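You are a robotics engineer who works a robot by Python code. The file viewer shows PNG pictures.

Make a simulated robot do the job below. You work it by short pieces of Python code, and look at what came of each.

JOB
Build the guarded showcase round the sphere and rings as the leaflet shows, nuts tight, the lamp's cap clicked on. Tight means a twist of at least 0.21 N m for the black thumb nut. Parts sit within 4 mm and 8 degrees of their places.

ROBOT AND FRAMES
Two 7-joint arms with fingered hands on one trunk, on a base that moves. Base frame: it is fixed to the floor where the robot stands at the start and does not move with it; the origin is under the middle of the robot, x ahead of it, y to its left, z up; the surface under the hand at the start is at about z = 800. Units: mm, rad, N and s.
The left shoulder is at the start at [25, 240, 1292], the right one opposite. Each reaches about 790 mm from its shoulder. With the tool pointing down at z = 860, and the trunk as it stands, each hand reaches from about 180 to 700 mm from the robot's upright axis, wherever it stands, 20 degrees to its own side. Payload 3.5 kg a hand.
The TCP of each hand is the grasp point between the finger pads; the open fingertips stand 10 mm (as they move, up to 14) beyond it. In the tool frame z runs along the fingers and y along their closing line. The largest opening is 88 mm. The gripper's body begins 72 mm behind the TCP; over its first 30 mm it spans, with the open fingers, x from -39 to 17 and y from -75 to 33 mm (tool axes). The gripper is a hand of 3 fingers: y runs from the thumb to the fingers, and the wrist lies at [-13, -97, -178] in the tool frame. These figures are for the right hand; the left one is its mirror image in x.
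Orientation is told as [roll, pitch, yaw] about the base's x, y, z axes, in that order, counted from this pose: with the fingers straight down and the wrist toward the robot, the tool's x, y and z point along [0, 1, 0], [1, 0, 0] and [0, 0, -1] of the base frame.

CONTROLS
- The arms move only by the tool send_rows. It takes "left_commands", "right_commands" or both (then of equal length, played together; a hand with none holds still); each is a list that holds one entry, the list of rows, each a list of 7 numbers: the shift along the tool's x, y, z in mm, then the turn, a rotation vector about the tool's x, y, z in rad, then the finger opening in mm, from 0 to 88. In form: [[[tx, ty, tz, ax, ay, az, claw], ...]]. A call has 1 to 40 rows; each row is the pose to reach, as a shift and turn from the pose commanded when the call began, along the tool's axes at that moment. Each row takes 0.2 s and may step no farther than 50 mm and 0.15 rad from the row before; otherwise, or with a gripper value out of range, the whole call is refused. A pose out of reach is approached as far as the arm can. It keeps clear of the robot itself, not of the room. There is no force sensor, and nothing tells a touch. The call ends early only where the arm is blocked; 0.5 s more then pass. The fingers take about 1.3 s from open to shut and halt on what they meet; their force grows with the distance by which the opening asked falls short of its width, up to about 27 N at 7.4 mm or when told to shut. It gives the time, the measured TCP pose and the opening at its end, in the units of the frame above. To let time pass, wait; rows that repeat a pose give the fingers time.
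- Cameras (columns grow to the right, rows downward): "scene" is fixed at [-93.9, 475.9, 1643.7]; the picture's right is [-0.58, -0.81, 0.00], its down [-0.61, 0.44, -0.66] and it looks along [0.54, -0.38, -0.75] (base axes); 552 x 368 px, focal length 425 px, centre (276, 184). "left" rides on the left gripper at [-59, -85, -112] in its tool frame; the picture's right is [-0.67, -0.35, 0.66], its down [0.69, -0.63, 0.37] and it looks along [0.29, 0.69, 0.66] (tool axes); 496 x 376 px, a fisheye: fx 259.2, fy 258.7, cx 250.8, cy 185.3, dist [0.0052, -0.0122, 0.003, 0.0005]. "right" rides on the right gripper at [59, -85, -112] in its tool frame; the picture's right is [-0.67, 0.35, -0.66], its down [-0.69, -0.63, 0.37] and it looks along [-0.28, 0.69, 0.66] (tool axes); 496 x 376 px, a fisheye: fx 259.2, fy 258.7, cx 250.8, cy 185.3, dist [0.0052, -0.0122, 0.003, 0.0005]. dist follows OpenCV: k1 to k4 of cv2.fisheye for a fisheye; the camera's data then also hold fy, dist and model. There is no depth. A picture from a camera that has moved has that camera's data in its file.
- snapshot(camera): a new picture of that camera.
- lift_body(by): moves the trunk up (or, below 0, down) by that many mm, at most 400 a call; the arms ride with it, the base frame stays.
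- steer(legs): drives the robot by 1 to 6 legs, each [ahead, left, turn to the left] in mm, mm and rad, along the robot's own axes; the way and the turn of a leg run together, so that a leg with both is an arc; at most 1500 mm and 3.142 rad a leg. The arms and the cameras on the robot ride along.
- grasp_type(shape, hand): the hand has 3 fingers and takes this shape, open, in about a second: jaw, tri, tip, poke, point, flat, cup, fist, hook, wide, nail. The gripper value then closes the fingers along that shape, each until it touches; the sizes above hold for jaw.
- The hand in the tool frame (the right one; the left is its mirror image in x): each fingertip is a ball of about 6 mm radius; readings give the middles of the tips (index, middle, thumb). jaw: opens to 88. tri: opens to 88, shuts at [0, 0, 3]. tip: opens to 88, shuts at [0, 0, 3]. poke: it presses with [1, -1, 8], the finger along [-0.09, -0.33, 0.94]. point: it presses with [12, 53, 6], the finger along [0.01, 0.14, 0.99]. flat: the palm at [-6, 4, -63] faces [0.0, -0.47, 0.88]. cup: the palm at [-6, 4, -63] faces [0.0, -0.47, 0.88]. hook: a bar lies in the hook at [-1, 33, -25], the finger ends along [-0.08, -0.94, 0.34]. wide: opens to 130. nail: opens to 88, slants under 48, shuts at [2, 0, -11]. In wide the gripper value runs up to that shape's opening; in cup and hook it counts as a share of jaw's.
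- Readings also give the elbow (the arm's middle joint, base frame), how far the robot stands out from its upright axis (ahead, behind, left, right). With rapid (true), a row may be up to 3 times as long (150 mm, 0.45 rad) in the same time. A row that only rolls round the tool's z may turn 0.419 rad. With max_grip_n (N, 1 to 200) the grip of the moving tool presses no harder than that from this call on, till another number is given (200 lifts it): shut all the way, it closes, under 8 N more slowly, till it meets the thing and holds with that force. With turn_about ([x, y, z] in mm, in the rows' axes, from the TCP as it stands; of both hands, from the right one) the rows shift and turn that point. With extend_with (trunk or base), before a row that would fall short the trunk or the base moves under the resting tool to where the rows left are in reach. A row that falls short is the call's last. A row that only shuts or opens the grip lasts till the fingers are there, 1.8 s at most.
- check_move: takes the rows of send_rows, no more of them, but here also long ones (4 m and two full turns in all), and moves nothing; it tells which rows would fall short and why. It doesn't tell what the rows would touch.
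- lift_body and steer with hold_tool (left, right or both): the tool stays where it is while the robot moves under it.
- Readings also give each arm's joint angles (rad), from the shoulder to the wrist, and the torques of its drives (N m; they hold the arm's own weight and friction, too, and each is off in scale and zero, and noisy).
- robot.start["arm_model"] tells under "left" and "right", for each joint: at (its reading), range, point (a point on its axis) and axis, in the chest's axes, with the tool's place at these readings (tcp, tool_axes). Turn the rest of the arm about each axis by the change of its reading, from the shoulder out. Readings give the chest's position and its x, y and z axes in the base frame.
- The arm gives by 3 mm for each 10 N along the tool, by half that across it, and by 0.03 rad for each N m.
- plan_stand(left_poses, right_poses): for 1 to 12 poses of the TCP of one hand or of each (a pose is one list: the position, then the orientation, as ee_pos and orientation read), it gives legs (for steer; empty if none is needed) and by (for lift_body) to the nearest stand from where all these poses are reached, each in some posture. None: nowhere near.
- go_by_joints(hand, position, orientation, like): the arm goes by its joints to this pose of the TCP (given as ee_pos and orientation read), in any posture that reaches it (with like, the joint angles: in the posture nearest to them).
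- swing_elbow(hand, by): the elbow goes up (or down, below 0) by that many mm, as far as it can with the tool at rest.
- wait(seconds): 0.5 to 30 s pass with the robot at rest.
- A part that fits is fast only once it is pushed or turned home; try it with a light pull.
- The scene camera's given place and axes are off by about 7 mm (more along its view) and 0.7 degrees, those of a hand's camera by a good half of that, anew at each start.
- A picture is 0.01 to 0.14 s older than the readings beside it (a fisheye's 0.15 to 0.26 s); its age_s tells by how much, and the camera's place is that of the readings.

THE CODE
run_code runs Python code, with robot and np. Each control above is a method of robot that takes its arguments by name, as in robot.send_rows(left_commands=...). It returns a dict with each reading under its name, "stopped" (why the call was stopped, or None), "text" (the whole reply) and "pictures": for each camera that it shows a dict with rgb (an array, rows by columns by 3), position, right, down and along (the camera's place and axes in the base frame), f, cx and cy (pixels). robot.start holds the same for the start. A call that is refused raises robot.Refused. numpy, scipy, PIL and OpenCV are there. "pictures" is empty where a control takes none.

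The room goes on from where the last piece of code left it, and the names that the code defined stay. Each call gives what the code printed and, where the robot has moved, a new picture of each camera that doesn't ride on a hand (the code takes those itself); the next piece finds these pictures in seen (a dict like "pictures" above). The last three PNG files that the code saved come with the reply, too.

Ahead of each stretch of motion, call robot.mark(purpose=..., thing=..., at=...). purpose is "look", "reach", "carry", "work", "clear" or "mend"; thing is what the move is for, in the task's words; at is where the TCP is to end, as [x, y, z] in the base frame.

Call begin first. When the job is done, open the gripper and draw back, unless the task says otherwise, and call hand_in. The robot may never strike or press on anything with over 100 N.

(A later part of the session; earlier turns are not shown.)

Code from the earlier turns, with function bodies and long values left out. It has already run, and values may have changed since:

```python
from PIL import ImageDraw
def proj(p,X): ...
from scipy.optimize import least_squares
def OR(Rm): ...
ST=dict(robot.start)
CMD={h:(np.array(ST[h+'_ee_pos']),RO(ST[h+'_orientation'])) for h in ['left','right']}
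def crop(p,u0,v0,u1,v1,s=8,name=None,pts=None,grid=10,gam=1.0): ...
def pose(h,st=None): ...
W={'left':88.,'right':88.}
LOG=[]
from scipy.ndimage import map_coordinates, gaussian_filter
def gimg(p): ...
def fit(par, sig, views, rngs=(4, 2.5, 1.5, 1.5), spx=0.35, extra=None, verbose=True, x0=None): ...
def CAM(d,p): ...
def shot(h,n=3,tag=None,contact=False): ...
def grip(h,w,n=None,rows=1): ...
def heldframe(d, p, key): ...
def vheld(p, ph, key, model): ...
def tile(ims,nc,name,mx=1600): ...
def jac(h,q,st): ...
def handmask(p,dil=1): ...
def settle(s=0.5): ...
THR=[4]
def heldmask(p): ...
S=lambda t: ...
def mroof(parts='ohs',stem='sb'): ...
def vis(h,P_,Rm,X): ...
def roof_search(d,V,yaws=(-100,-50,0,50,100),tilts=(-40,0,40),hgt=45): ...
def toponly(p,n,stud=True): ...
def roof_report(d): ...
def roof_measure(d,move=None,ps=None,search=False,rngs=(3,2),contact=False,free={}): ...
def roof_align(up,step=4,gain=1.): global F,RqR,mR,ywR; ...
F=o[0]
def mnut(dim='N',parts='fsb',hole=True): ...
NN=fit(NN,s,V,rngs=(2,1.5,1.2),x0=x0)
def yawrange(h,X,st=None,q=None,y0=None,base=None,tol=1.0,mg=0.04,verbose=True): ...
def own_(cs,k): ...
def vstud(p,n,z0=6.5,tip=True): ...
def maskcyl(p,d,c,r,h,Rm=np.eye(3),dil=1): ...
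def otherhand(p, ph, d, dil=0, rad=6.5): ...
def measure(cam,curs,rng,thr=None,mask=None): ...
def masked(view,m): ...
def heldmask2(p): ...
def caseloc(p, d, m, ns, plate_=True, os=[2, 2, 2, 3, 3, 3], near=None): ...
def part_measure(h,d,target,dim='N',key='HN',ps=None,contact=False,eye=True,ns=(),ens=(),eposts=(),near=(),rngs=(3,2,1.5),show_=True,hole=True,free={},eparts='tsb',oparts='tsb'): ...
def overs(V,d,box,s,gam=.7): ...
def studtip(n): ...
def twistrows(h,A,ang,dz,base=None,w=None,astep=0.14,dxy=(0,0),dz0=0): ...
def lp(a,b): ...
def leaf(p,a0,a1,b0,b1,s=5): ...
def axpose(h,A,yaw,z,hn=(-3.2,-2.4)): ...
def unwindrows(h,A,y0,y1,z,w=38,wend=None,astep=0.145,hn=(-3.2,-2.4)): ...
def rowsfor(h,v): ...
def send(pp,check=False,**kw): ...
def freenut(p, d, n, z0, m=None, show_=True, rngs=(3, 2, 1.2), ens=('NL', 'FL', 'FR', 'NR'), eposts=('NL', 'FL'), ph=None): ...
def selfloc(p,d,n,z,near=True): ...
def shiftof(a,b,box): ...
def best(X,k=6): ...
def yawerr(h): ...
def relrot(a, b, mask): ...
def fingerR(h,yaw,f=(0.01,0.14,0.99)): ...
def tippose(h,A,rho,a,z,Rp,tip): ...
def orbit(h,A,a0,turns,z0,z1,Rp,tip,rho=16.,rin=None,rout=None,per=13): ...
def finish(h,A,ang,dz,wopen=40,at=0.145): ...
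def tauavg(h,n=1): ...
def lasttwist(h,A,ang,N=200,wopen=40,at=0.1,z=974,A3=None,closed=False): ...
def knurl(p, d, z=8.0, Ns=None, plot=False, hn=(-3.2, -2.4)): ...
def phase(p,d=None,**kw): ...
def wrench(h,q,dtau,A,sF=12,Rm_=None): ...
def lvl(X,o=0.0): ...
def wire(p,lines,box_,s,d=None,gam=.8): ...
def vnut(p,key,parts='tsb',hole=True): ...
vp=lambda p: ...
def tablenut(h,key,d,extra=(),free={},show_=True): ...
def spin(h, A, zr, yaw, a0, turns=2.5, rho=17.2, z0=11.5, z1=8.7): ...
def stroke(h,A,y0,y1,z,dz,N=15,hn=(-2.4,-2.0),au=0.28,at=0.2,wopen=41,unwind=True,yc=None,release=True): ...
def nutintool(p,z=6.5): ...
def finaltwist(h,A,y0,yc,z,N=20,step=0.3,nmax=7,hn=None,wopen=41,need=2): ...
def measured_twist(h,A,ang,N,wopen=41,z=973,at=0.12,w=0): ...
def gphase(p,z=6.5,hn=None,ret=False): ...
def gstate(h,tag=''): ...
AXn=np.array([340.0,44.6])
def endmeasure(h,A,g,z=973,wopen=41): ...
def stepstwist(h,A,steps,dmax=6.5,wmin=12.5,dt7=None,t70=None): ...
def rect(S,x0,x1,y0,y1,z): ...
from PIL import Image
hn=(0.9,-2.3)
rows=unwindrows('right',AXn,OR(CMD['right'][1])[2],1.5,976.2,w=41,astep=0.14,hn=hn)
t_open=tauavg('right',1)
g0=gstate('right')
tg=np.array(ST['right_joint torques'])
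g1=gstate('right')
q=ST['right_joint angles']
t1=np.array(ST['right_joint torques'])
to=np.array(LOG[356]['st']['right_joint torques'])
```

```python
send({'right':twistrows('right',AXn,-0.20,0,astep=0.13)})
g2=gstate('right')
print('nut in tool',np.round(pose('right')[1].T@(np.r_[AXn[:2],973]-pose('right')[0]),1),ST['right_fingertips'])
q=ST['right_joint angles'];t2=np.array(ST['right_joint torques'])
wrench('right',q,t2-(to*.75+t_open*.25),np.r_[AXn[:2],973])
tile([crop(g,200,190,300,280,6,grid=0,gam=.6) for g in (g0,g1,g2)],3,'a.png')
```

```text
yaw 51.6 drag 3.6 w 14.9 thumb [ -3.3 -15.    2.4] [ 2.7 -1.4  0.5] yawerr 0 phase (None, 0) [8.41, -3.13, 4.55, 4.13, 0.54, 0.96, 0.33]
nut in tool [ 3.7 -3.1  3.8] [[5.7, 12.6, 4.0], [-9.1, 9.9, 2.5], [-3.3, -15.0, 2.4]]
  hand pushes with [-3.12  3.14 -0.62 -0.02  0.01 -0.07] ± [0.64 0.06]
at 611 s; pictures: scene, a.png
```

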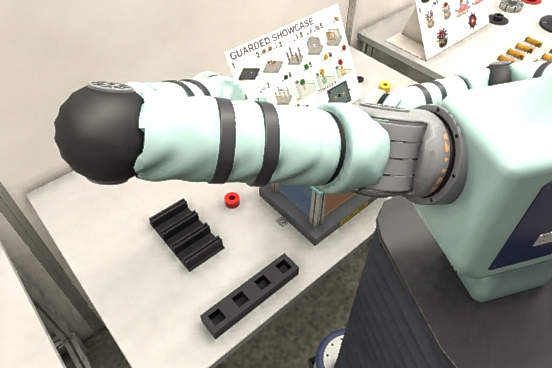

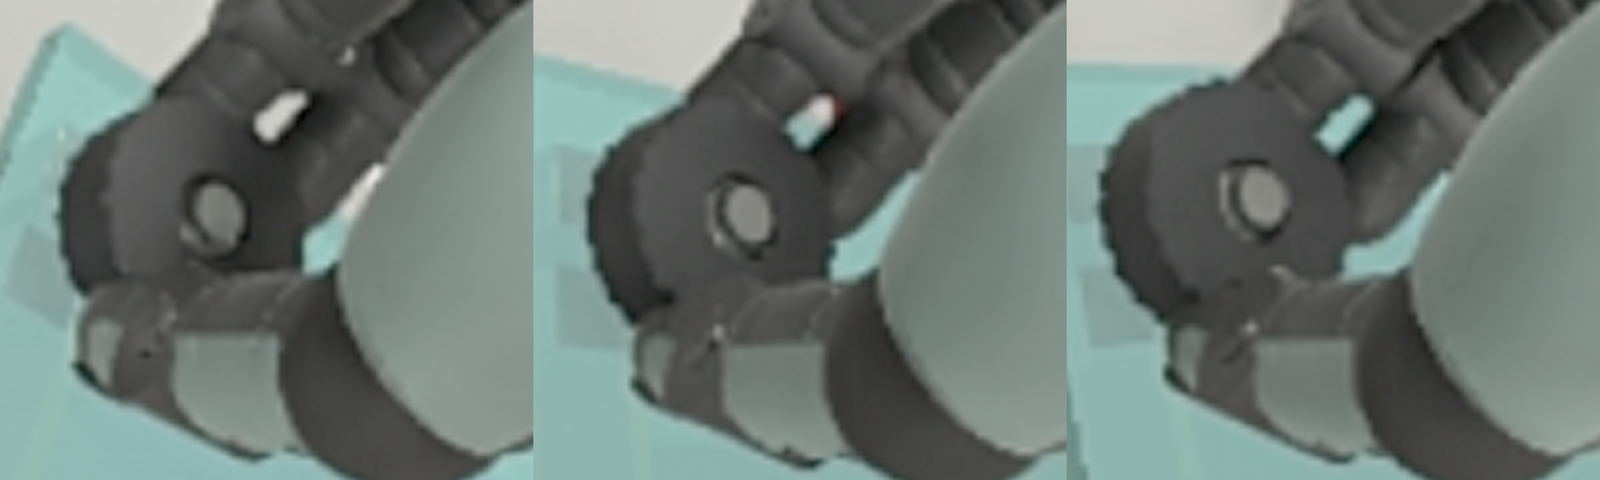

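```python
pb=endmeasure('right',AXn,g2)
def wpair(a,b,A):
    pa,pb_=LOG[a],LOG[b];h=pa['h'];sa,sb=pa['st'],pb_['st'];dt=np.array(sa[h+'_joint torques'])-np.array(sb[h+'_joint torques'])
    print(a,b,h,'dtau',np.round(dt,2),'dq',np.round((np.array(sa[h+'_joint angles'])-np.array(sb[h+'_joint angles']))*1000),'dp',np.round(pa['tcp']-pb_['tcp'],1))
    return wrench(h,sa[h+'_joint angles'],dt,np.r_[A[:2],973])
for a,b,A in [(318,319,F['TFL']),(324,325,F['TFL']),(327,328,F['TFL']),(354,356,AXn)]:
    x=wpair(a,b,A)
    handmask(LOG[a]);handmask(LOG[b]);print('  spring',np.round(relrot(LOG[a],LOG[b],LOG[a]['mask']|LOG[b]['mask']),1))
```

```text
grip right 41.4 [[4.9, 27.3, 3.8], [-9.2, 26.6, 3.4], [0.1, -28.0, 1.6]]
  yaw 0 -> -1 [ 2.7 -1.4  0.6] -> [ 1.5 -0.8 -0.1] spring [ 1.2 -1.2  4.1 -1.1  1.4 -1.2] phase (7.5, 0.1) (None, 2)
  hand pushes with [-3.51  3.5  -0.09  0.02 -0.01 -0.15] ± [0.64 0.06]
  hand pushes with [-4.23  2.72  1.3   0.02  0.   -0.18] ± [0.64 0.06]
318 319 left dtau [-1.4  -0.19 -0.57  1.72  0.6   0.39 -0.12] dq [ 0.  2.  0.  0. -2.  0. -4.] dp [ 1.6 -0.8 -0.3]
  hand pushes with [-3.73  0.28 -0.91  0.08 -0.02 -0.03] ± [0.53 0.05]
  spring [ -0.8   2.1 -62.4  -4.6  -6.2   0.3]
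324 325 left dtau [-2.28  0.78 -1.22  0.38 -0.23 -0.5  -0.07] dq [-2.  2.  0.  2. -2.  7.  0.] dp [ 0.2 -0.9  0.2]
  hand pushes with [-1.4   1.91 -2.14 -0.06  0.02 -0.13] ± [0.48 0.05]
  spring [ 1.   0.1 -2.9  0.2  0.3  0.3]
327 328 left dtau [ 0.77  1.11  0.14 -1.92 -0.66 -0.03 -0.45] dq [ 0.  4.  0.  3. -1.  7.  5.] dp [-2.4 -0.9  1. ]
  hand pushes with [ 4.56  1.19 -0.9  -0.11 -0.   -0.36] ± [0.47 0.05]
  spring [ 0.4 -0.7 -6.5  2.1  0.5 -0.3]
354 356 right dtau [ 0.6   5.73  0.23 -2.87 -1.24 -1.95 -0.27] dq [-2.  0. -2.  1. -1.  4.  2.] dp [-2.2  2.4 -1.5]
  hand pushes with [ 4.7  -8.77 -1.05 -0.05 -0.02 -0.1 ] ± [0.7  0.06]
  spring [-4.4 -1.  -3.9  2.3 -2.  -0.3]
at 613 s; pictures: scene
```

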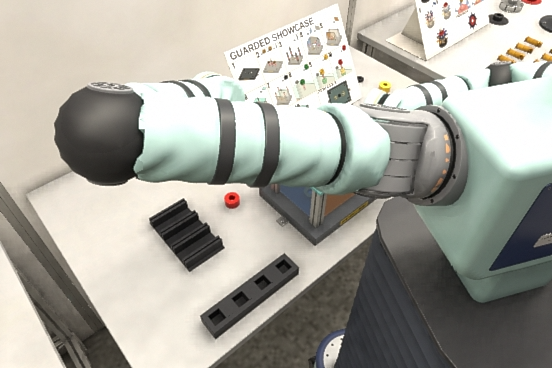

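```python
ids=[p['id'] for p in LOG[346:] if p['h']=='right']
for i in ids:
    p=LOG[i]
    try: print(i,p['st']['right_width'],round(np.degrees(OR(p['cmd'][1])[2])),phase(p) if p['st']['right_width']>30 else None,gphase(p))
    except Exception as e: print(i,e)
tile([crop(LOG[i],200,190,300,280,7,grid=0,gam=.6) for i in (346,356,ids[-2],ids[-1])],2,'a.png')
```

```text
346 40.9 83 (5.0, 0.12) (5.7, 0.13, 92)
347 18.7 83 None (7.0, 0.13, 67)
348 17.8 61 None (1.0, 0.13, 74)
349 2.1 38 None (None, 19)
350 23.8 38 None (None, 7)
351 82.7 38 (-1.6, 0.02) (None, 0)
352 19.6 86 None (1.1, 0.15, 95)
353 18.9 63 None (-0.9, 0.13, 95)
354 19.7 41 None (None, 0)
355 19.7 41 None (None, 0)
356 40.9 41 (-2.7, 0.14) (-2.5, 0.13, 102)
357 14.8 86 None (-2.1, 0.14, 83)
358 14.6 63 None (-2.2, 0.13, 96)
359 14.9 52 None (None, 0)
360 41.6 52 (7.5, 0.1) (None, 2)
at 613 s; pictures: a.png
```

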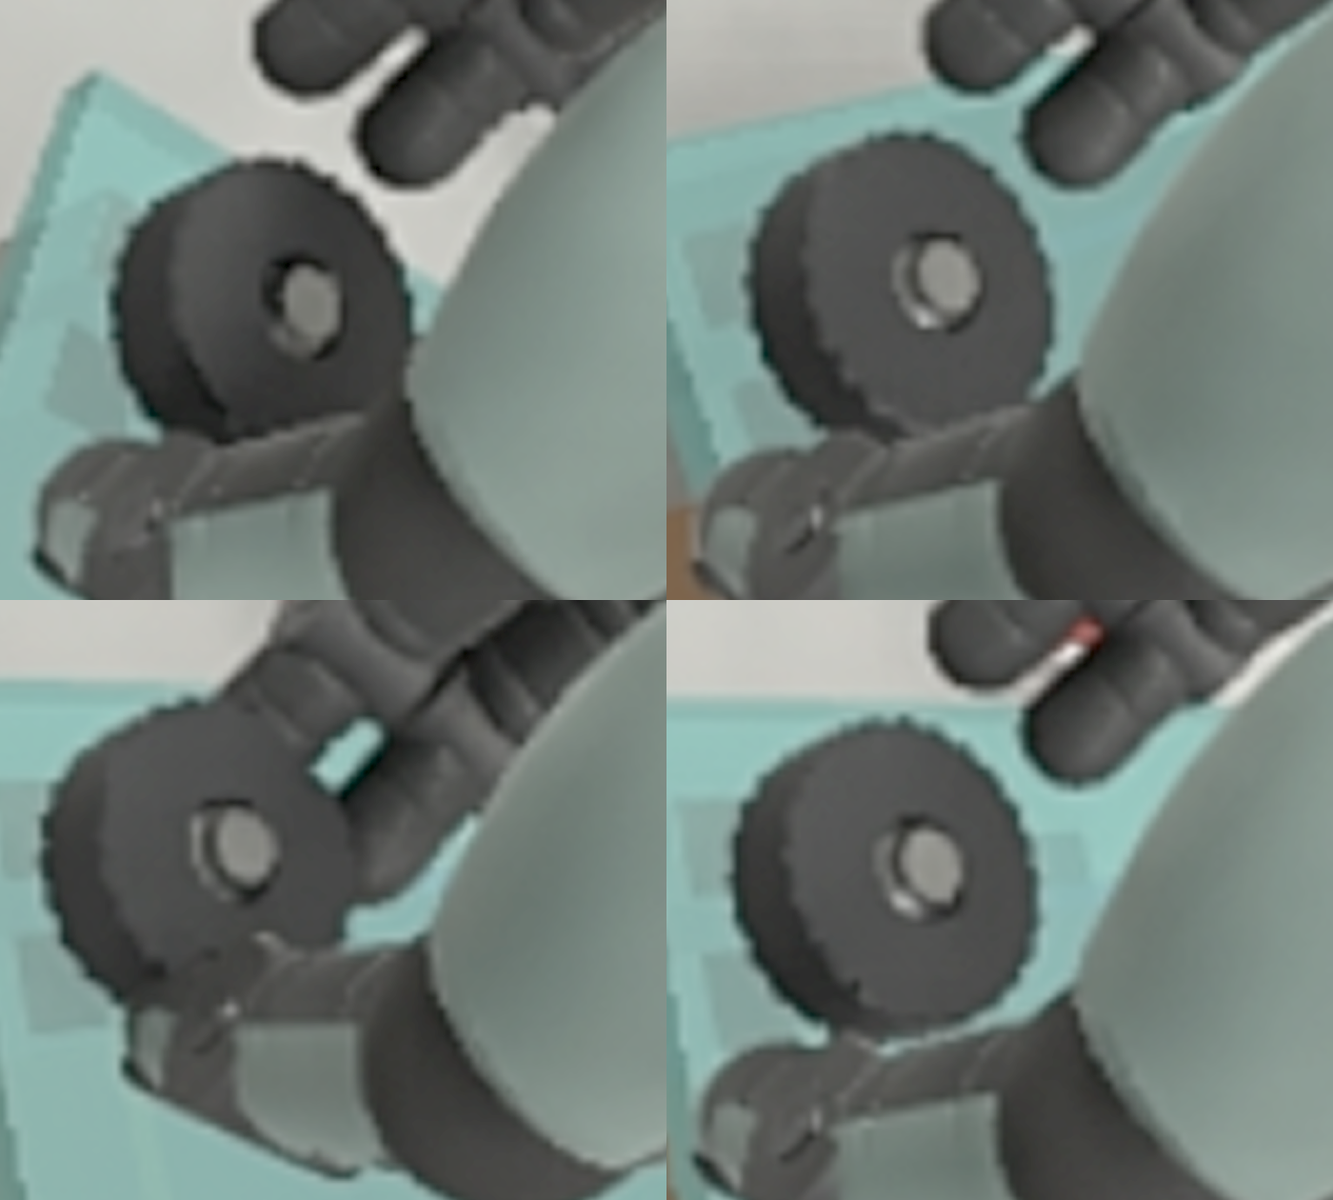

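```python
def tipsuv(p):
    tp=np.array(p['st'][p['h']+'_fingertips']);X=p['tcp']+tp@p['Rt'].T
    return proj(p,X)
ims=[]
for i in (347,348,352,353,357,358):
    p=LOG[i];im=crop(p,200,190,300,280,5.3,grid=0,gam=.5,pts=tipsuv(p));ImageDraw.Draw(im).text((5,5),str(i),fill=(255,0,0));ims.append(im)
tile(ims,3,'a.png')
print(robot.start['text'][:3000])
```

```text
t: 0.0
left_ee_pos: [424.2, 195.8, 1083.5]
left_orientation: [0.0, 0.001, 0.001]
left_width: 87.7
left_shape: jaw
left_fingertips: [[-4.7, 48.9, 2.1], [9.1, 49.9, 2.9], [0.0, -50.1, 1.0]]
left_joint angles: [0.435, 0.063, -0.009, 2.262, 1.154, -2.702, 1.29]
left_joint torques: [13.37, 0.53, 0.52, 3.13, 0.2, 0.13, -0.23]
left_elbow: [168.2, 249.2, 1024.9]
right_ee_pos: [435.0, -196.2, 1106.2]
right_orientation: [0.002, 0.001, 0.0]
right_width: 87.8
right_shape: jaw
right_fingertips: [[5.2, 49.1, 1.2], [-8.1, 50.3, 3.0], [-0.4, -51.0, 1.2]]
right_joint angles: [0.52, 0.117, -0.012, 2.229, 1.358, -2.862, 1.496]
right_joint torques: [8.33, 2.24, 0.96, 2.88, -0.11, 0.12, 0.08]
right_elbow: [195.5, -260.8, 1041.1]
trunk travel left (down, up): [-365.0, 90.0]
robot x, y, heading: [1.2, -2.5, 0.004]
stands out: [499.0, 230.0, 303.0, 311.0]
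chest position: [-21.0, -0.4, 1290.0]
chest axes: [[0.9997, 0.0, -0.0248], [0.0, 1.0, 0.0], [0.0248, 0.0, 0.9997]]
at 613 s; pictures: a.png
```

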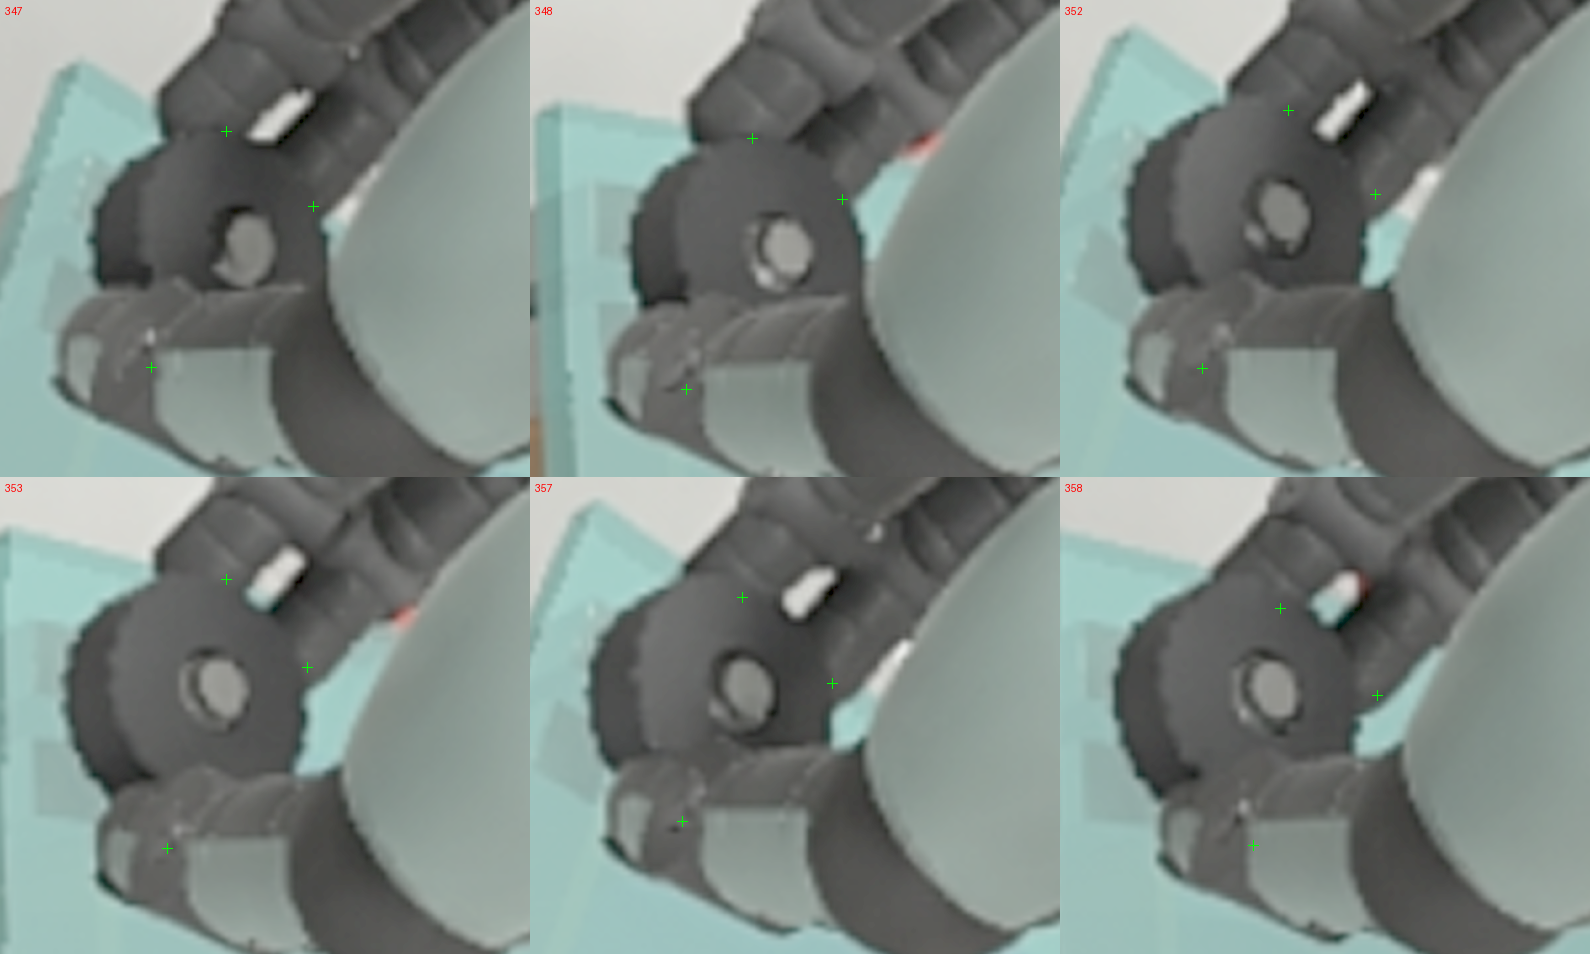

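```python
def wfeat(h,s):
    q=np.array(s[h+'_joint angles']);p,Rm,pts,J=jac(h,q,s);g=np.array([0,0,1.]);Fs=[]
    for i in (4,5,6):
        a=J[3:,i];Fs.append([a@np.cross(Rm[:,k],g) for k in range(3)]+[J[2,i]/1000,1.])
    return np.array(Fs),J,p,Rm
BL={}
for h in ('left','right'):
    rows=[];seenq=set()
    for p in LOG[200:]:
        if p['h']!=h or 'st' not in p:continue
        s=p['st']
        if s[h+'_width']<36 or p['id'] in(332,333) or s[h+'_shape']!='jaw':continue
        rows.append((p['id'],wfeat(h,s)[0],np.array(s[h+'_joint torques'])[4:]))
    BL[h]=[]
    for i in range(3):
        A_=np.array([r[1][i] for r in rows]);y=np.array([r[2][i] for r in rows])
        x=least_squares(lambda x:np.r_[A_@x-y,x*1e-3],np.zeros(5),loss='soft_l1',f_scale=.05).x;BL[h].append(x);e=y-A_@x
        print(h,i+5,len(y),np.round(x,2),'sd',np.round(1.48*np.median(abs(e)),3),np.round(np.percentile(e,[5,25,50,75,95]),2))
def mz(h,s,A,tau=None,pr=True):
    Fs,J,p,Rm=wfeat(h,s);t=np.array(s[h+'_joint torques'] if tau is None else tau)[4:]-np.array([Fs[i]@BL[h][i] for i in range(3)])
    Mw=np.linalg.solve(J[3:,4:].T,t);wr=p+Rm@np.array([-13*(1 if h=='right' else -1),-97,-178]);r=np.r_[A[:2],973]-wr;co=np.linalg.solve(J[3:,4:],r/r[2])
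    return float(Mw@r/r[2]),np.round(t,2),np.round(co,2),np.round(Rm.T@Mw,2)
for p in LOG[285:]:
    if p['h']=='scene' or 'st' not in p: continue
    h=p['h'];s=p['st'];tp=np.array(s[h+'_fingertips']);sx=1 if h=='right' else -1;c=p['cmd']
    if c[0][2]>985:continue
    A=np.array([340,44.6]) if c[0][0]<400 else np.array([479,57.5]);m=mz(h,s,A)
    print(p['id'],h[0],'NL' if c[0][0]<400 else 'FL',round(np.degrees(OR(c[1])[2])),'w',s[h+'_width'],'drag',round((tp[0,0]+tp[1,0])/2-tp[2,0]+2*sx,1),'Mz',round(m[0],2),*m[1:])
```

```text
left 5 35 [0.01 0.16 0.2  1.41 0.16] sd 0.033 [-0.1  -0.02  0.01  0.02  0.06]
left 6 35 [-0.12  0.26  0.52  0.23  0.01] sd 0.051 [-0.05 -0.03  0.    0.03  0.06]
left 7 35 [-0.11  0.86 -0.13  0.09 -0.3 ] sd 0.026 [-0.04 -0.02  0.    0.01  0.03]
right 5 50 [ 0.03  0.22  0.26  1.07 -0.05] sd 0.03 [-0.07 -0.03  0.    0.02  0.08]
right 6 50 [ 0.04  0.07 -0.01  2.96 -0.01] sd 0.035 [-0.05 -0.02 -0.    0.03  0.05]
right 7 50 [ 0.11 -0.19 -0.75 -0.06  0.  ] sd 0.025 [-0.03 -0.02 -0.    0.02  0.06]
290 r NL 52 w 0.2 drag -11.8 Mz 0.02 [ 0.12  0.13 -0.04] [-0.12 -0.11 -1.14] [ 0.06  0.12 -0.14]
292 r NL 52 w 0.2 drag -11.5 Mz -0.03 [-0.06 -0.03  0.03] [-0.01 -0.15 -1.14] [-0.05 -0.02  0.05]
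293 r NL 166 w 52.6 drag 0.2 Mz -0.03 [ 0.04 -0.08  0.07] [ 0.18 -0.28 -0.98] [-0.04  0.18 -0.05]
294 r NL 86 w 17.2 drag -0.1 Mz -0.14 [-0.17 -0.23  0.07] [ 0.21  0.09 -1.29] [ 0.19 -0.21  0.24]
295 r NL 6 w 17.4 drag 4.0 Mz -0.22 [ 0.25 -0.65 -0.05] [-0.27  0.35 -1.36] [ 0.43 -1.16  0.81]
296 r NL 6 w 39.6 drag -0.1 Mz 0.05 [ 0.    0.02 -0.03] [-0.27  0.34 -1.36] [-0.02  0.04 -0.07]
298 r NL 74 w 40.0 drag -0.7 Mz 0.03 [ 0.03  0.03 -0.02] [ 0.13  0.16 -1.26] [-0.    0.04 -0.05]
299 r NL 29 w 4.0 drag -10.5 Mz -0.14 [ 1.5  -1.21 -0.28] [-0.11  0.27 -1.25] [ 2.15 -1.79  0.99]
300 r NL 29 w 40.0 drag -0.8 Mz -0.04 [ 0.1  -0.01  0.02] [-0.12  0.26 -1.25] [ 0.12 -0.04  0.05]
302 r NL 29 w 15.2 drag 3.5 Mz -0.23 [ 0.01 -0.81  0.02] [-0.12  0.26 -1.24] [ 0.34 -0.87  0.68]
303 r NL 29 w 40.1 drag -0.1 Mz 0.03 [ 0.26  0.2  -0.01] [-0.13  0.26 -1.25] [ 0.22  0.14 -0.12]
304 l FL -14 w 43.5 drag -0.0 Mz 0.06 [0.04 0.   0.03] [ 1.05 -3.91  0.98] [ 0.02 -0.02 -0.03]
305 l FL -14 w 24.1 drag -1.3 Mz 0.05 [ 0.03  0.   -0.03] [  3.55 -12.79   0.95] [ 0.06 -0.09  0.1 ]
310 l FL -6 w 20.4 drag -0.2 Mz 0.14 [ 0.15 -0.2   0.06] [ 0.15 -0.24  1.21] [ 0.15  0.27 -0.28]
313 l FL -126 w 40.8 drag -0.6 Mz -0.02 [ 0.03 -0.02 -0.01] [-0.12  0.22  1.06] [-0.03 -0.02  0.03]
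315 l FL -92 w 0.1 drag 11.2 Mz -0.02 [ 0.09 -0.05 -0.01] [-0.11 -0.02  1.21] [-0.03 -0.12  0.11]
317 l FL -92 w 0.1 drag 11.6 Mz 0.04 [0.02 0.06 0.04] [ 0.09 -0.22  1.28] [-0.02  0.01 -0.05]
318 l FL 119 w 19.1 drag -0.0 Mz -0.02 [ 0.61  0.38 -0.12] [0.04 0.2  1.01] [-0.09  0.55 -0.27]
319 l FL 119 w 40.9 drag 0.1 Mz 0.0 [ 0.01 -0.01  0.  ] [0.04 0.21 1.01] [-0.03 -0.   -0.  ]
321 l FL 119 w 41.3 drag -0.2 Mz 0.03 [-0.02  0.01  0.03] [0.05 0.19 1.02] [ 0.   -0.03 -0.02]
322 l FL -97 w 41.4 drag -0.5 Mz -0.05 [-0.08 -0.11 -0.05] [-0.29  0.15  1.27] [ 0.11 -0.    0.06]
323 l FL -132 w 41.7 drag 0.2 Mz -0.02 [-0.24 -0.05 -0.05] [-0.15  0.24  1.06] [0.25 0.06 0.01]
324 l FL -124 w 17.6 drag 3.1 Mz -0.15 [-0.17 -0.44 -0.07] [-0.16  0.22  1.1 ] [ 0.19 -0.3   0.31]
325 l FL -124 w 40.3 drag -0.0 Mz 0.0 [0.05 0.06 0.  ] [-0.16  0.22  1.09] [-0.07  0.04 -0.03]
326 l FL -97 w 14.7 drag 5.2 Mz -0.35 [-0.2  -0.29 -0.28] [-0.29  0.16  1.28] [0.03 0.01 0.34]
327 l FL -120 w 12.7 drag 4.8 Mz -0.33 [-0.66  0.01 -0.4 ] [-0.17  0.22  1.1 ] [0.48 0.6  0.04]
328 l FL -120 w 41.7 drag -0.1 Mz 0.07 [-0.    0.04  0.05] [-0.16  0.21  1.1 ] [ 0.04 -0.   -0.06]
330 l NL -132 w 42.4 drag 0.7 Mz -0.02 [-0.13 -0.01 -0.04] [-0.22  0.19  1.17] [ 0.13  0.1  -0.03]
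331 l NL -172 w 5.9 drag 11.0 Mz 0.13 [-1.19  1.64 -0.41] [-0.09  0.26  1.  ] [ 1.65  2.24 -1.18]
332 l NL -172 w 44.5 drag 5.9 Mz -0.39 [-2.71  2.5  -1.39] [-0.07  0.3   0.95] [ 3.17  4.41 -1.59]
333 l NL -172 w 44.5 drag 5.9 Mz -0.39 [-2.71  2.5  -1.39] [-0.07  0.3   0.95] [ 3.17  4.41 -1.59]
335 l NL -172 w 41.2 drag -0.2 Mz 0.01 [ 0.08 -0.04  0.02] [0.04 0.28 0.91] [-0.1  -0.07  0.03]
338 l NL -132 w 12.0 drag 2.8 Mz -0.02 [-0.25 -0.23 -0.03] [-0.23  0.19  1.19] [ 0.38 -0.03  0.06]
339 l NL -154 w 9.1 drag 4.5 Mz 0.02 [-0.14  0.04 -0.01] [-0.16  0.24  1.07] [ 0.16  0.09 -0.05]
340 l NL -126 w 11.2 drag 1.1 Mz 0.04 [-0.88 -0.23 -0.12] [-0.25  0.19  1.21] [ 1.14  0.52 -0.25]
341 l NL -149 w 1.1 drag 6.8 Mz -0.03 [-0.9   1.18 -0.4 ] [-0.12  0.24  1.06] [ 0.68  1.82 -0.87]
342 l NL -149 w 2.4 drag 13.0 Mz 0.14 [-1.12  1.41 -0.32] [-0.12  0.24  1.06] [ 1.02  2.04 -1.14]
346 r NL 83 w 40.9 drag 0.4 Mz -0.03 [0.01 0.03 0.03] [ 0.22  0.   -1.22] [-0.02  0.01  0.02]
347 r NL 83 w 18.7 drag -0.3 Mz -0.01 [-0.39 -0.02 -0.06] [ 0.22  0.   -1.22] [-0.06 -0.38  0.21]
348 r NL 61 w 17.8 drag 1.4 Mz -0.28 [-1.03 -0.68  0.04] [ 0.15  0.11 -1.24] [ 0.03 -0.98  0.78]
349 r NL 38 w 2.1 drag -11.5 Mz -0.11 [-0.09 -2.54 -0.33] [ 0.05  0.2  -1.22] [ 2.22 -1.88  1.  ]
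352 r NL 86 w 19.6 drag -0.4 Mz 0.02 [0.13 0.6  0.01] [ 0.24 -0.   -1.23] [-0.69 -0.03  0.03]
353 r NL 63 w 18.9 drag 2.5 Mz -0.21 [-0.27  0.37  0.18] [ 0.14  0.13 -1.25] [-0.59 -0.1   0.3 ]
354 r NL 41 w 19.7 drag -4.8 Mz -0.16 [-1.27 -1.96 -0.21] [ 0.04  0.19 -1.22] [ 0.4  -1.84  1.12]
355 r NL 41 w 19.7 drag -4.8 Mz -0.16 [-1.27 -1.96 -0.21] [ 0.04  0.19 -1.22] [ 0.4  -1.84  1.12]
356 r NL 41 w 40.9 drag -0.5 Mz -0.07 [-0.03 -0.01  0.06] [ 0.01  0.22 -1.23] [-0.02 -0.01  0.08]
357 r NL 86 w 14.8 drag 0.1 Mz -0.01 [-0.02  0.06  0.01] [ 0.23  0.02 -1.25] [-0.06 -0.03  0.04]
358 r NL 63 w 14.6 drag 3.5 Mz -0.13 [0.11 0.38 0.16] [ 0.14  0.15 -1.26] [-0.32  0.21  0.04]
359 r NL 52 w 14.9 drag 3.6 Mz -0.13 [0.71 0.73 0.26] [ 0.05  0.21 -1.24] [-0.03  0.81 -0.29]
360 r NL 52 w 41.6 drag -0.9 Mz 0.06 [-0.03 -0.04 -0.05] [ 0.07  0.2  -1.24] [ 0.01 -0.04 -0.04]
at 613 s; pictures: none, as the robot has not moved
```

```python
for i,hn_ in ((346,(-3.8,-3)),(356,(-1.4,-2.2)),(360,(2.4,-2.6))):
    p=LOG[i];f,K=knurl(p,NN,z=7,hn=hn_);a=f(24);print(i,np.round(K,1),round(np.degrees(np.angle(a)/24),1),round(abs(a),2),np.round(p['Rt'].T@(np.r_[AXn[:2],969]-p['tcp']),1))
ims=[]
for i in (346,356,360):
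    p=LOG[i];a=np.array(crop(p,205,200,280,275,7,grid=0)).astype(float).mean(2);a=np.clip((a-45)*255/50,0,255).astype(np.uint8);ims.append(Image.fromarray(a).convert('RGB'))
tile(ims,3,'a.png')
for i in range(285,304):
    p=LOG[i]
    if p['h']=='right':
        s=p['st'];print(i,round(s['t']),round(np.degrees(OR(p['cmd'][1])[2])),s['right_width'],s['right_fingertips'],np.round(p['Rt'].T@(np.r_[AXn[:2],973]-p['tcp']),1))
```

```text
346 [-3.4 -2.6  7.5] 5.0 0.12 [-3.8 -3.   7.9]
356 [-0.  -2.3  7.9] -2.7 0.14 [-1.4 -2.2  9.9]
360 [ 1.8 -2.4  8. ] -2.9 0.15 [ 2.4 -2.8  7.2]
286 393 52 0.2 [[12.4, 54.5, -0.6], [-8.2, -7.8, -44.1], [15.9, 27.6, -22.1]] [ 3.9 83.8 32.9]
290 400 52 0.2 [[11.3, 52.5, 1.4], [-8.3, -6.1, -48.5], [15.3, 26.0, -23.0]] [ 7.  70.4 -3.9]
292 403 52 0.2 [[12.0, 51.7, 0.8], [-8.3, -6.1, -48.5], [15.3, 26.0, -23.0]] [-9.5 68.7 -3.2]
293 409 166 52.6 [[4.7, 43.8, 4.1], [-9.4, 25.6, 2.7], [-0.6, -26.0, 3.6]] [-2.6 -3.5  3.9]
294 414 86 17.2 [[5.5, 9.7, 3.2], [-9.4, 12.9, 3.5], [0.1, -20.0, 1.9]] [-2.8 -2.5  3.8]
295 417 6 17.4 [[5.3, 10.2, 3.1], [-7.9, 14.6, 3.2], [-3.3, -19.7, 1.8]] [-4.3 -2.4  3.6]
296 418 6 39.6 [[4.9, 27.3, 2.5], [-9.4, 26.0, 3.8], [-0.1, -27.3, 3.3]] [-3.6 -2.3  3.7]
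298 420 74 40.0 [[4.8, 25.7, 3.3], [-9.4, 26.0, 3.8], [0.4, -26.5, 3.4]] [-3.4 -3.1  4.4]
299 424 29 4.0 [[3.4, -3.5, -0.3], [-7.7, 3.0, 0.7], [10.3, 5.9, -5.5]] [-6.3 -2.9  3.8]
300 426 29 40.0 [[4.2, 26.5, 4.2], [-8.7, 25.6, 3.8], [0.6, -27.2, 1.7]] [-3.  -1.8  2.7]
302 431 29 15.2 [[6.2, 10.9, 3.1], [-9.2, 15.9, 4.5], [-3.0, -19.6, 2.5]] [-3.9 -1.   4.1]
303 434 29 40.1 [[4.4, 25.1, 3.5], [-8.8, 26.0, 2.8], [-0.1, -26.4, 1.8]] [-2.6 -3.3  2.8]
at 613 s; pictures: a.png
```

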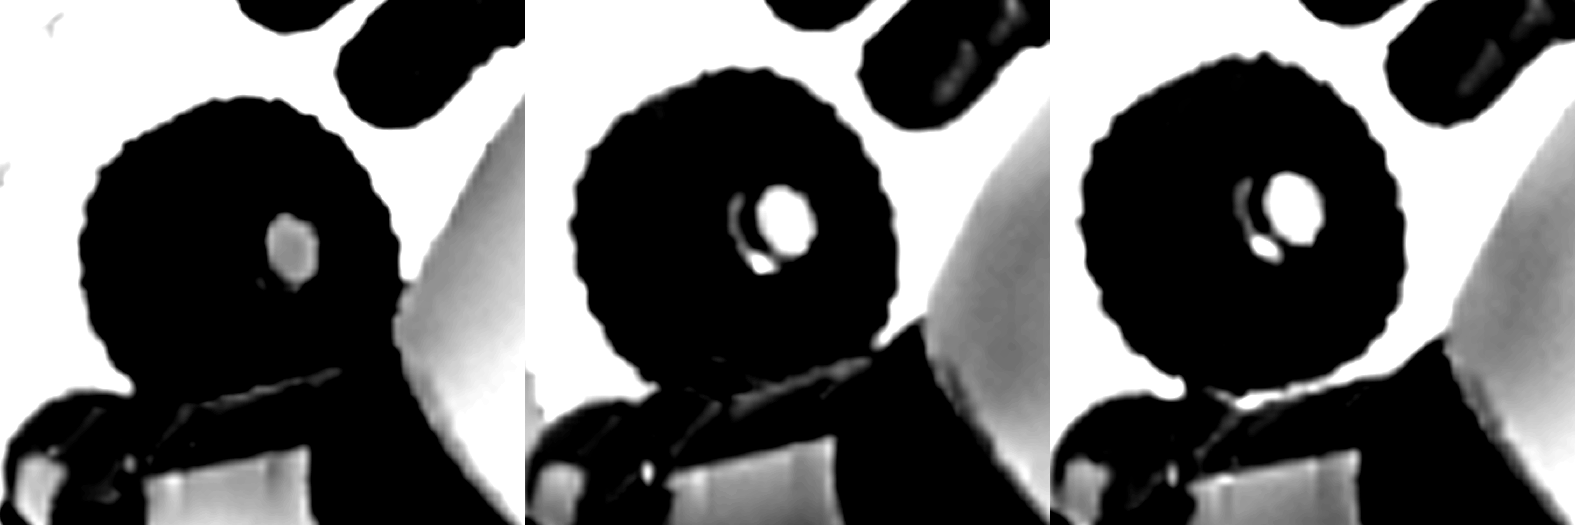

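```python
def tws(h,A,y0,y1,hx0,hx1,z,hy=-2.3,astep=0.12,lead=1.6):
    n=int(np.ceil(abs(y1-y0)/astep))+1;v=np.ones(n);v[0]=v[-1]=.5;s=np.cumsum(v)/v.sum()
    return [axpose(h,A,y0+(y1-y0)*a,z,(hx0+(hx1-hx0)*min(1,a*lead),hy))+(W[h],) for a in s]
def gph(p,A,z=973):
    nt=p['Rt'].T@(np.r_[A[:2],z]-p['tcp']);h=p['h'];d=dict(NN);d['o%d'%p['id']]=np.zeros(6);heldmask(p);d['K']=nt+[0,0,3.5];d['K_a']=np.zeros(2);THR[0]=4
    d=fit(d,dict(K=[2,2,1.5]),[vheld(p,p,'K',mnut(parts='tsb',hole=False))],rngs=(3,2,1.5),verbose=False)
    c,Rq=heldframe(d,p,'K');cam=CAM(d,p);e=Rq.T@(cam['position']-c);az=np.arctan2(e[1],e[0]);G=gimg(cam)[1]
    t=np.arange(az-1.45,az+1.45,0.02);rr=np.arange(-1.6,1.61,.1)+d['N_r'];X=c+np.stack([rr[None]*np.cos(t)[:,None],rr[None]*np.sin(t)[:,None],0*rr[None]*t[:,None]],-1)@Rq.T
    uv=proj(cam,X);I=map_coordinates(G,[uv[...,1],uv[...,0]],order=1);lo=I[:,:4].mean(1);hi=I[:,-4:].mean(1);ok=(hi-lo>45);ok=ok&np.roll(ok,3)&np.roll(ok,-3)
    r=(hi[:,None]-I).sum(1)*.1/np.maximum(hi-lo,1);wa=t+np.arctan2(Rq[1,0],Rq[0,0])
    if ok.sum()<20:return None,np.round(d['K'],1)
    tt=t[ok]-t[ok].mean();x=np.linalg.lstsq(np.c_[np.cos(24*wa[ok]),np.sin(24*wa[ok]),np.vander(tt,4)],r[ok],rcond=None)[0]
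    return round(float(np.degrees(np.arctan2(x[1],x[0]))/24),1),round(float(np.hypot(x[0],x[1])),2),np.round(d['K'],1)
def gs(h,A):
    t0=np.array(ST[h+'_joint torques']);m0=mz(h,ST,A)[0];settle();t1=np.array(ST[h+'_joint torques']);p=shot(h,5,contact=True);m=mz(h,ST,A,tau=(t0+t1)/2)
    print('yaw',round(np.degrees(OR(CMD[h][1])[2]),1),'w',ST[h+'_width'],ST[h+'_fingertips'],'nut',np.round(p['Rt'].T@(np.r_[A[:2],973]-p['tcp']),1),'Mz',round(m0,2),round(m[0],2),'Fx',round(m[3][1]/.18,1),'Fy',round(-m[3][0]/.18,1),'phase',gph(p,A));return p
for i in (347,348,352,353,357,358,359,360):print(i,gph(LOG[i],AXn))
robot.mark(purpose='work',thing='near-left thumb nut',at=[340,46,976.6])
rows=unwindrows('right',AXn,OR(CMD['right'][1])[2],1.5,976.6,w=41,astep=0.14,hn=(-3.0,-2.3))
print(send({'right':rows},True)[:30]);send({'right':rows})
print('nut in tool',np.round(pose('right')[1].T@(np.r_[AXn[:2],973]-pose('right')[0]),1),pose('right')[0])
grip('right',11,19,rows=2);g0=gs('right',AXn)
```

```text
347 (7.1, 0.13, array([-3.8, -2.4,  7.3]))
348 (1.2, 0.13, array([-5. , -2.5,  7.3]))
352 (-2.4, 0.14, array([-0.4, -2. ,  8.1]))
353 (-0.8, 0.13, array([ 0.4, -1.2,  8.2]))
357 (-2.1, 0.14, array([ 1.4, -2.4,  7.1]))
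358 (-2.2, 0.13, array([ 1.4, -2.4,  7.9]))
359 (-2.7, 0.16, array([ 4.6, -2.9,  7.3]))
360 (-2.6, 0.14, array([ 1.8, -2.3,  8.1]))
every row is in reach
right fi
nut in tool [-2.6 -1.3  4.4] [337.5  46.1 977.4]
grip right 18.9 [[6.1, 14.1, 3.5], [-9.0, 14.7, 2.9], [0.6, -17.7, 2.2]]
yaw 85.9 w 18.9 [[6.1, 14.1, 3.5], [-9.0, 14.7, 2.9], [0.6, -17.7, 2.2]] nut [-2.4 -0.8  4.3] Mz -0.05 -0.04 Fx -0.1 Fy 1.8 phase (-2.5, 0.15, array([-2. , -0.9,  8.2]))
at 617 s; pictures: scene
```

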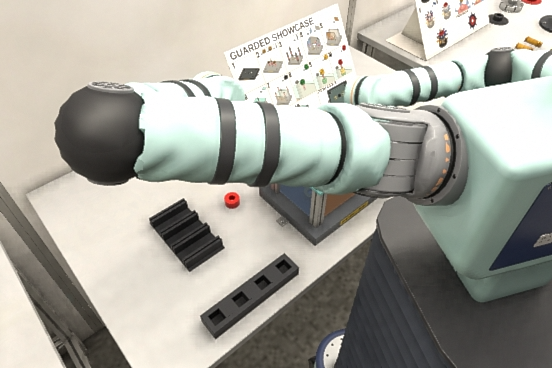

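```python
send({'right':tws('right',AXn,1.5,1.22,-3.0,0.8,976.6,hy=-2.0)});g1=gs('right',AXn)
tile([crop(g,200,190,300,280,6,grid=0,gam=.6) for g in (g0,g1)],2,'a.png')
```

```text
yaw 69.9 w 18.6 [[6.0, 12.4, 2.9], [-7.8, 14.5, 2.8], [0.6, -17.7, 2.2]] nut [-2.2 -0.7  5.6] Mz -0.25 -0.23 Fx -7.9 Fy 0.1 phase (-2.2, 0.11, array([-4.3, -0.1,  9. ]))
at 619 s; pictures: scene, a.png
```

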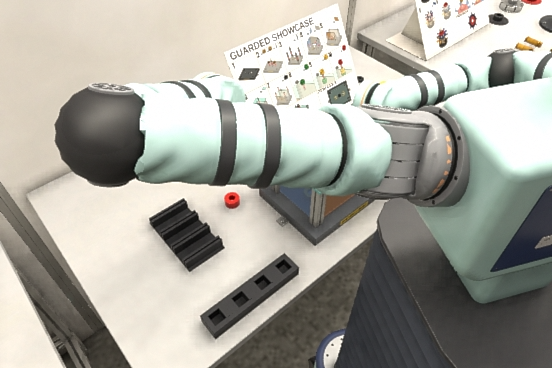

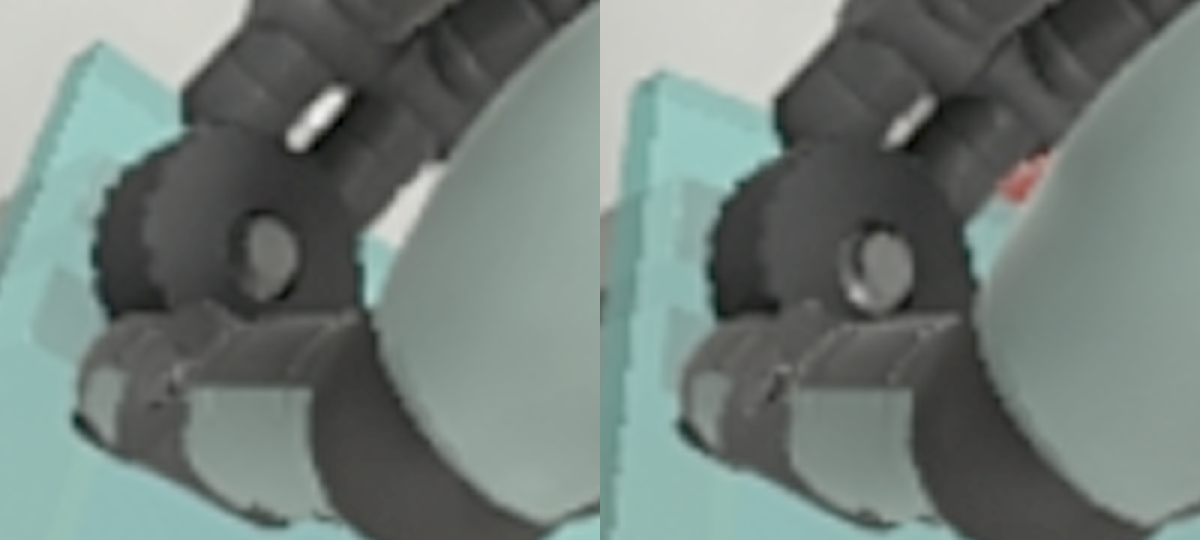

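```python
send({'right':tws('right',AXn,1.22,1.14,0.8,4.2,976.4,hy=-2.0,astep=0.04,lead=1.3)});g2=gs('right',AXn)
tile([crop(g,200,190,300,280,5.3,grid=0,gam=.6) for g in (g0,g1,g2)],3,'a.png')
```

```text
yaw 65.3 w 19.1 [[6.0, 12.4, 2.9], [-7.8, 15.8, 3.4], [1.0, -17.6, 1.8]] nut [-1.6 -1.7  5.4] Mz -0.29 -0.3 Fx -11.0 Fy -1.5 phase (None, array([-2.4, -4. ,  9.2]))
at 620 s; pictures: scene, a.png
```

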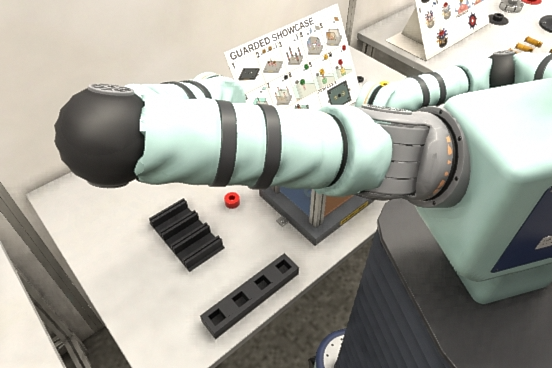

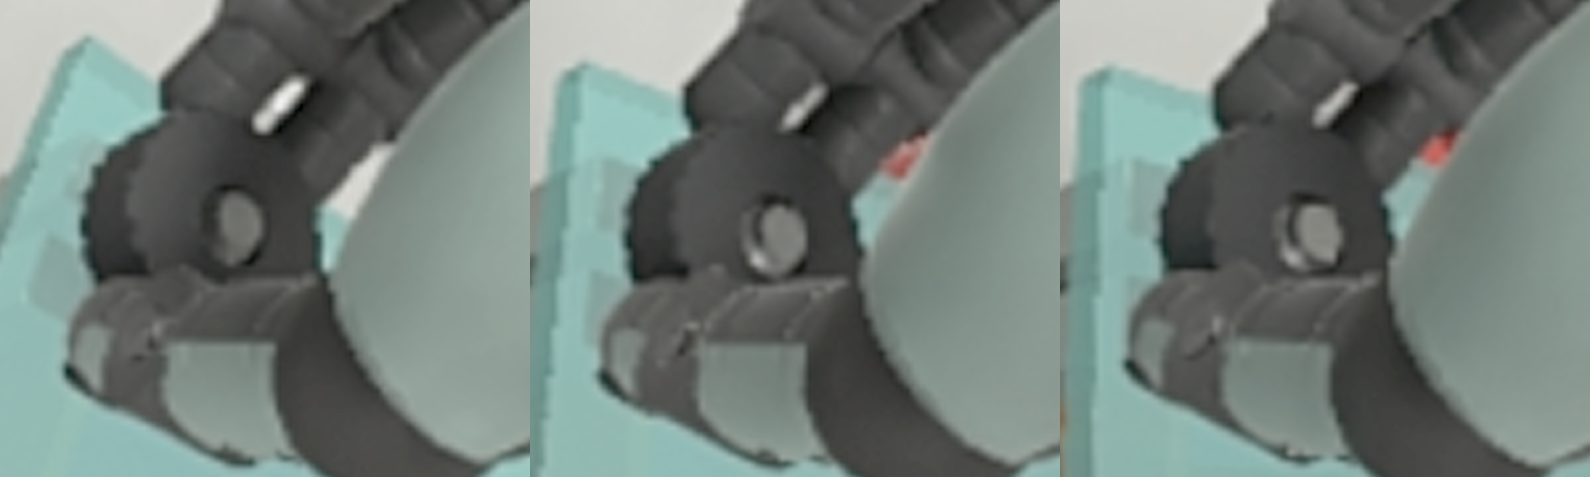

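```python
def gph2(p,k0,show=False):
    d=dict(NN);d['o%d'%p['id']]=np.zeros(6);heldmask(p);d['K']=np.array(k0,float);d['K_a']=np.zeros(2);THR[0]=4
    d=fit(d,dict(K=[1.5,1.5,1.]),[vheld(p,p,'K',mnut(parts='tsb',hole=False))],rngs=(2,1.5),verbose=False)
    c,Rq=heldframe(d,p,'K');cam=CAM(d,p);e=Rq.T@(cam['position']-c);az=np.arctan2(e[1],e[0]);G=gimg(cam)[1]
    t=np.arange(az-1.45,az+1.45,0.02);rr=np.arange(-1.6,1.61,.1)+d['N_r'];X=c+np.stack([rr[None]*np.cos(t)[:,None],rr[None]*np.sin(t)[:,None],0*rr[None]*t[:,None]],-1)@Rq.T
    uv=proj(cam,X);I=map_coordinates(G,[uv[...,1],uv[...,0]],order=1);lo=I[:,:4].mean(1);hi=I[:,-4:].mean(1);ok=(hi-lo>45);ok=ok&np.roll(ok,3)&np.roll(ok,-3)
    r=(hi[:,None]-I).sum(1)*.1/np.maximum(hi-lo,1);wa=t+np.arctan2(Rq[1,0],Rq[0,0])
    if ok.sum()<20:return None,np.round(d['K'],1)
    tt=t[ok]-t[ok].mean();x=np.linalg.lstsq(np.c_[np.cos(24*wa[ok]),np.sin(24*wa[ok]),np.vander(tt,4)],r[ok],rcond=None)[0]
    return round(float(np.degrees(np.arctan2(x[1],x[0]))/24),1),round(float(np.hypot(x[0],x[1])),2),int(ok.sum()),np.round(d['K'],1)
for g in (g0,g1,g2):
    for k0 in ((-2.5,-0.8,8.4),(-4,-0.3,9),(-3.5,-1.2,8)):print(g['id'],gph2(g,k0))
tile([crop(g,210,210,250,255,13,grid=0,gam=.6) for g in (g0,g1,g2)],3,'a.png')
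```

```text
361 (-2.5, 0.15, 73, array([-2.1, -0.8,  8.4]))
361 (-7.4, 0.07, 69, array([-3.7, -0.9,  9. ]))
361 (-5.9, 0.1, 70, array([-3. , -1.2,  8.3]))
362 (-2.1, 0.11, 70, array([-3.9, -0.5,  8.2]))
362 (-2.2, 0.11, 70, array([-4.3,  0. ,  9. ]))
362 (-2.5, 0.11, 70, array([-4.1, -0.5,  8.4]))
363 (-3.0, 0.11, 66, array([-4. , -0.3,  8.1]))
363 (-2.0, 0.12, 66, array([-4.5,  0.7,  9. ]))
363 (-2.4, 0.12, 66, array([-4.3,  0.2,  8.5]))
at 620 s; pictures: a.png
```

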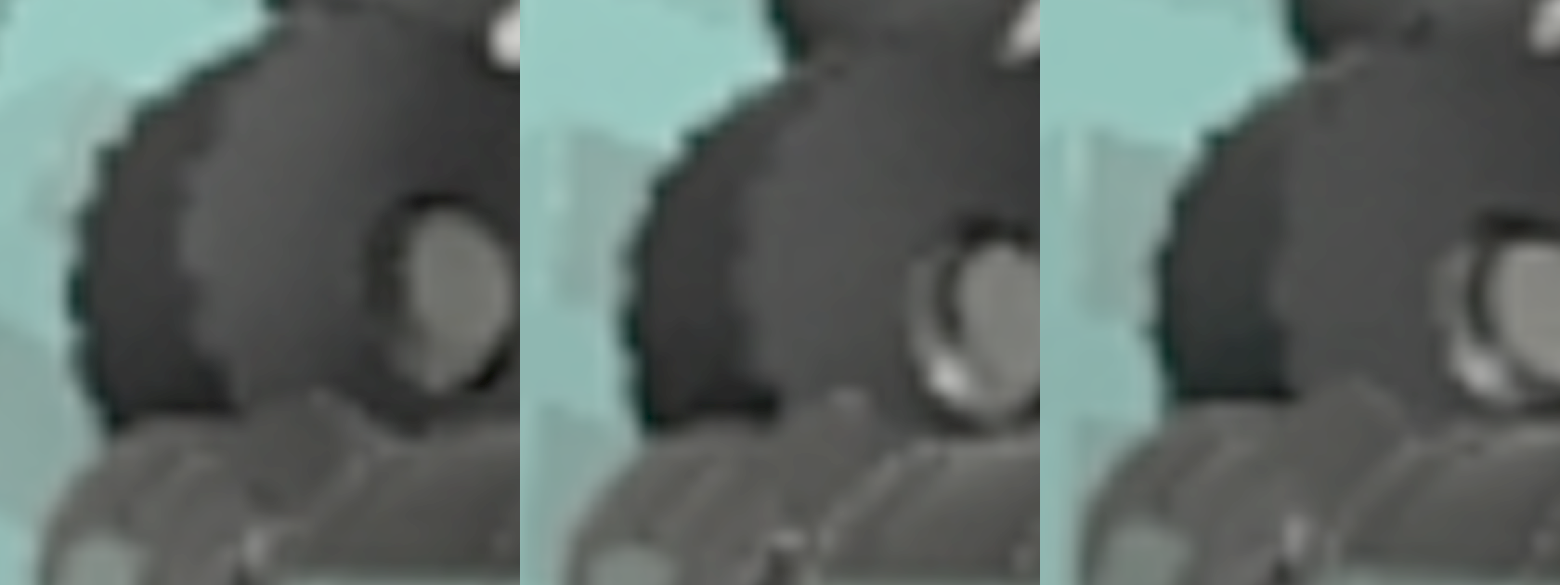

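```python
robot.mark(purpose='clear',thing='near-left thumb nut',at=[338,46,1010])
q=ST['right_joint angles'];tq=np.array(ST['right_joint torques'])
rows=[axpose('right',AXn,1.15,976.6,(hx,-2.2))+(w,) for hx,w in ((0,22.),(-2.5,33.),(-2.5,41.),(-2.5,41.))]
send({'right':rows});settle();print(ST['right_fingertips']);print('open Mz',mz('right',ST,AXn)[0])
wrench('right',q,tq-np.array(ST['right_joint torques']),np.r_[AXn[:2],973])
pb=shot('right',4);print(gph(pb,AXn),phase(pb,hn=(-2.2,-2.2)))
```

```text
[[4.7, 25.6, 2.9], [-9.5, 26.1, 4.5], [-0.6, -27.5, 2.1]]
open Mz -0.03149749662863447
  hand pushes with [10.04 -3.33 -3.77  0.04  0.01 -0.28] ± [0.56 0.06]
(-2.5, 0.12, array([-2.3, -1.9,  8.2])) (-2.7, 0.12)
at 622 s; pictures: scene
```

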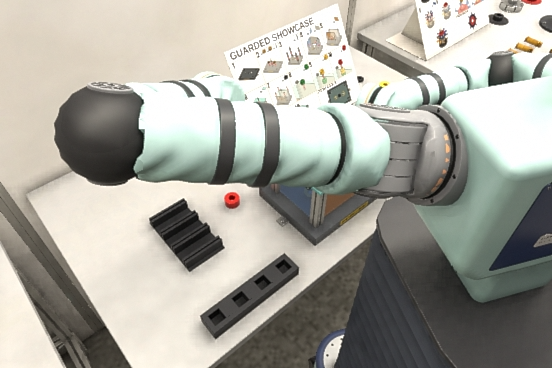

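```python
print({k:(np.round(v,1).tolist() if hasattr(v,'shape') else round(v,2)) for k,v in NN.items() if not (k[0]=='o' and k[1:].isdigit())})
im=Image.fromarray(robot.start['pictures']['scene']['rgb']).resize((1380,920),Image.LANCZOS);im.save('a.png')
print([(p['id'],p['h'][0],np.round(p['position']).tolist()) for p in LOG if p['h']=='right' and p['position'][1]<-250][:60])
```

```text
Traceback (most recent call last):
  File "code307", line 1, in <module>
    print({k:(np.round(v,1).tolist() if hasattr(v,'shape') else round(v,2)) for k,v in NN.items() if not (k[0]=='o' and k[1:].isdigit())})
                                                                ~~~~~^^^^^
TypeError: type dict doesn't define __round__ method
at 622 s; pictures: none, as the robot has not moved
```

```python
print({k:(np.round(v,1).tolist()) for k,v in NN.items() if not isinstance(v,dict) and not (k[0]=='o' and k[1:].isdigit())})
im=Image.fromarray(robot.start['pictures']['scene']['rgb']).resize((1380,920),Image.LANCZOS);im.save('a.png')
print([(p['id'],p['h'][0],np.round(p['position']).tolist()) for p in LOG if p['h']=='right' and p['position'][1]<-250][:60])
```

```text
Traceback (most recent call last):
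  File "code308", line 1, in <module>
    print({k:(np.round(v,1).tolist()) for k,v in NN.items() if not isinstance(v,dict) and not (k[0]=='o' and k[1:].isdigit())})
              ~~~~~~~~^^^^^
TypeError: unsupported operand type(s) for *: 'dict' and 'float'
at 622 s; pictures: none, as the robot has not moved
```

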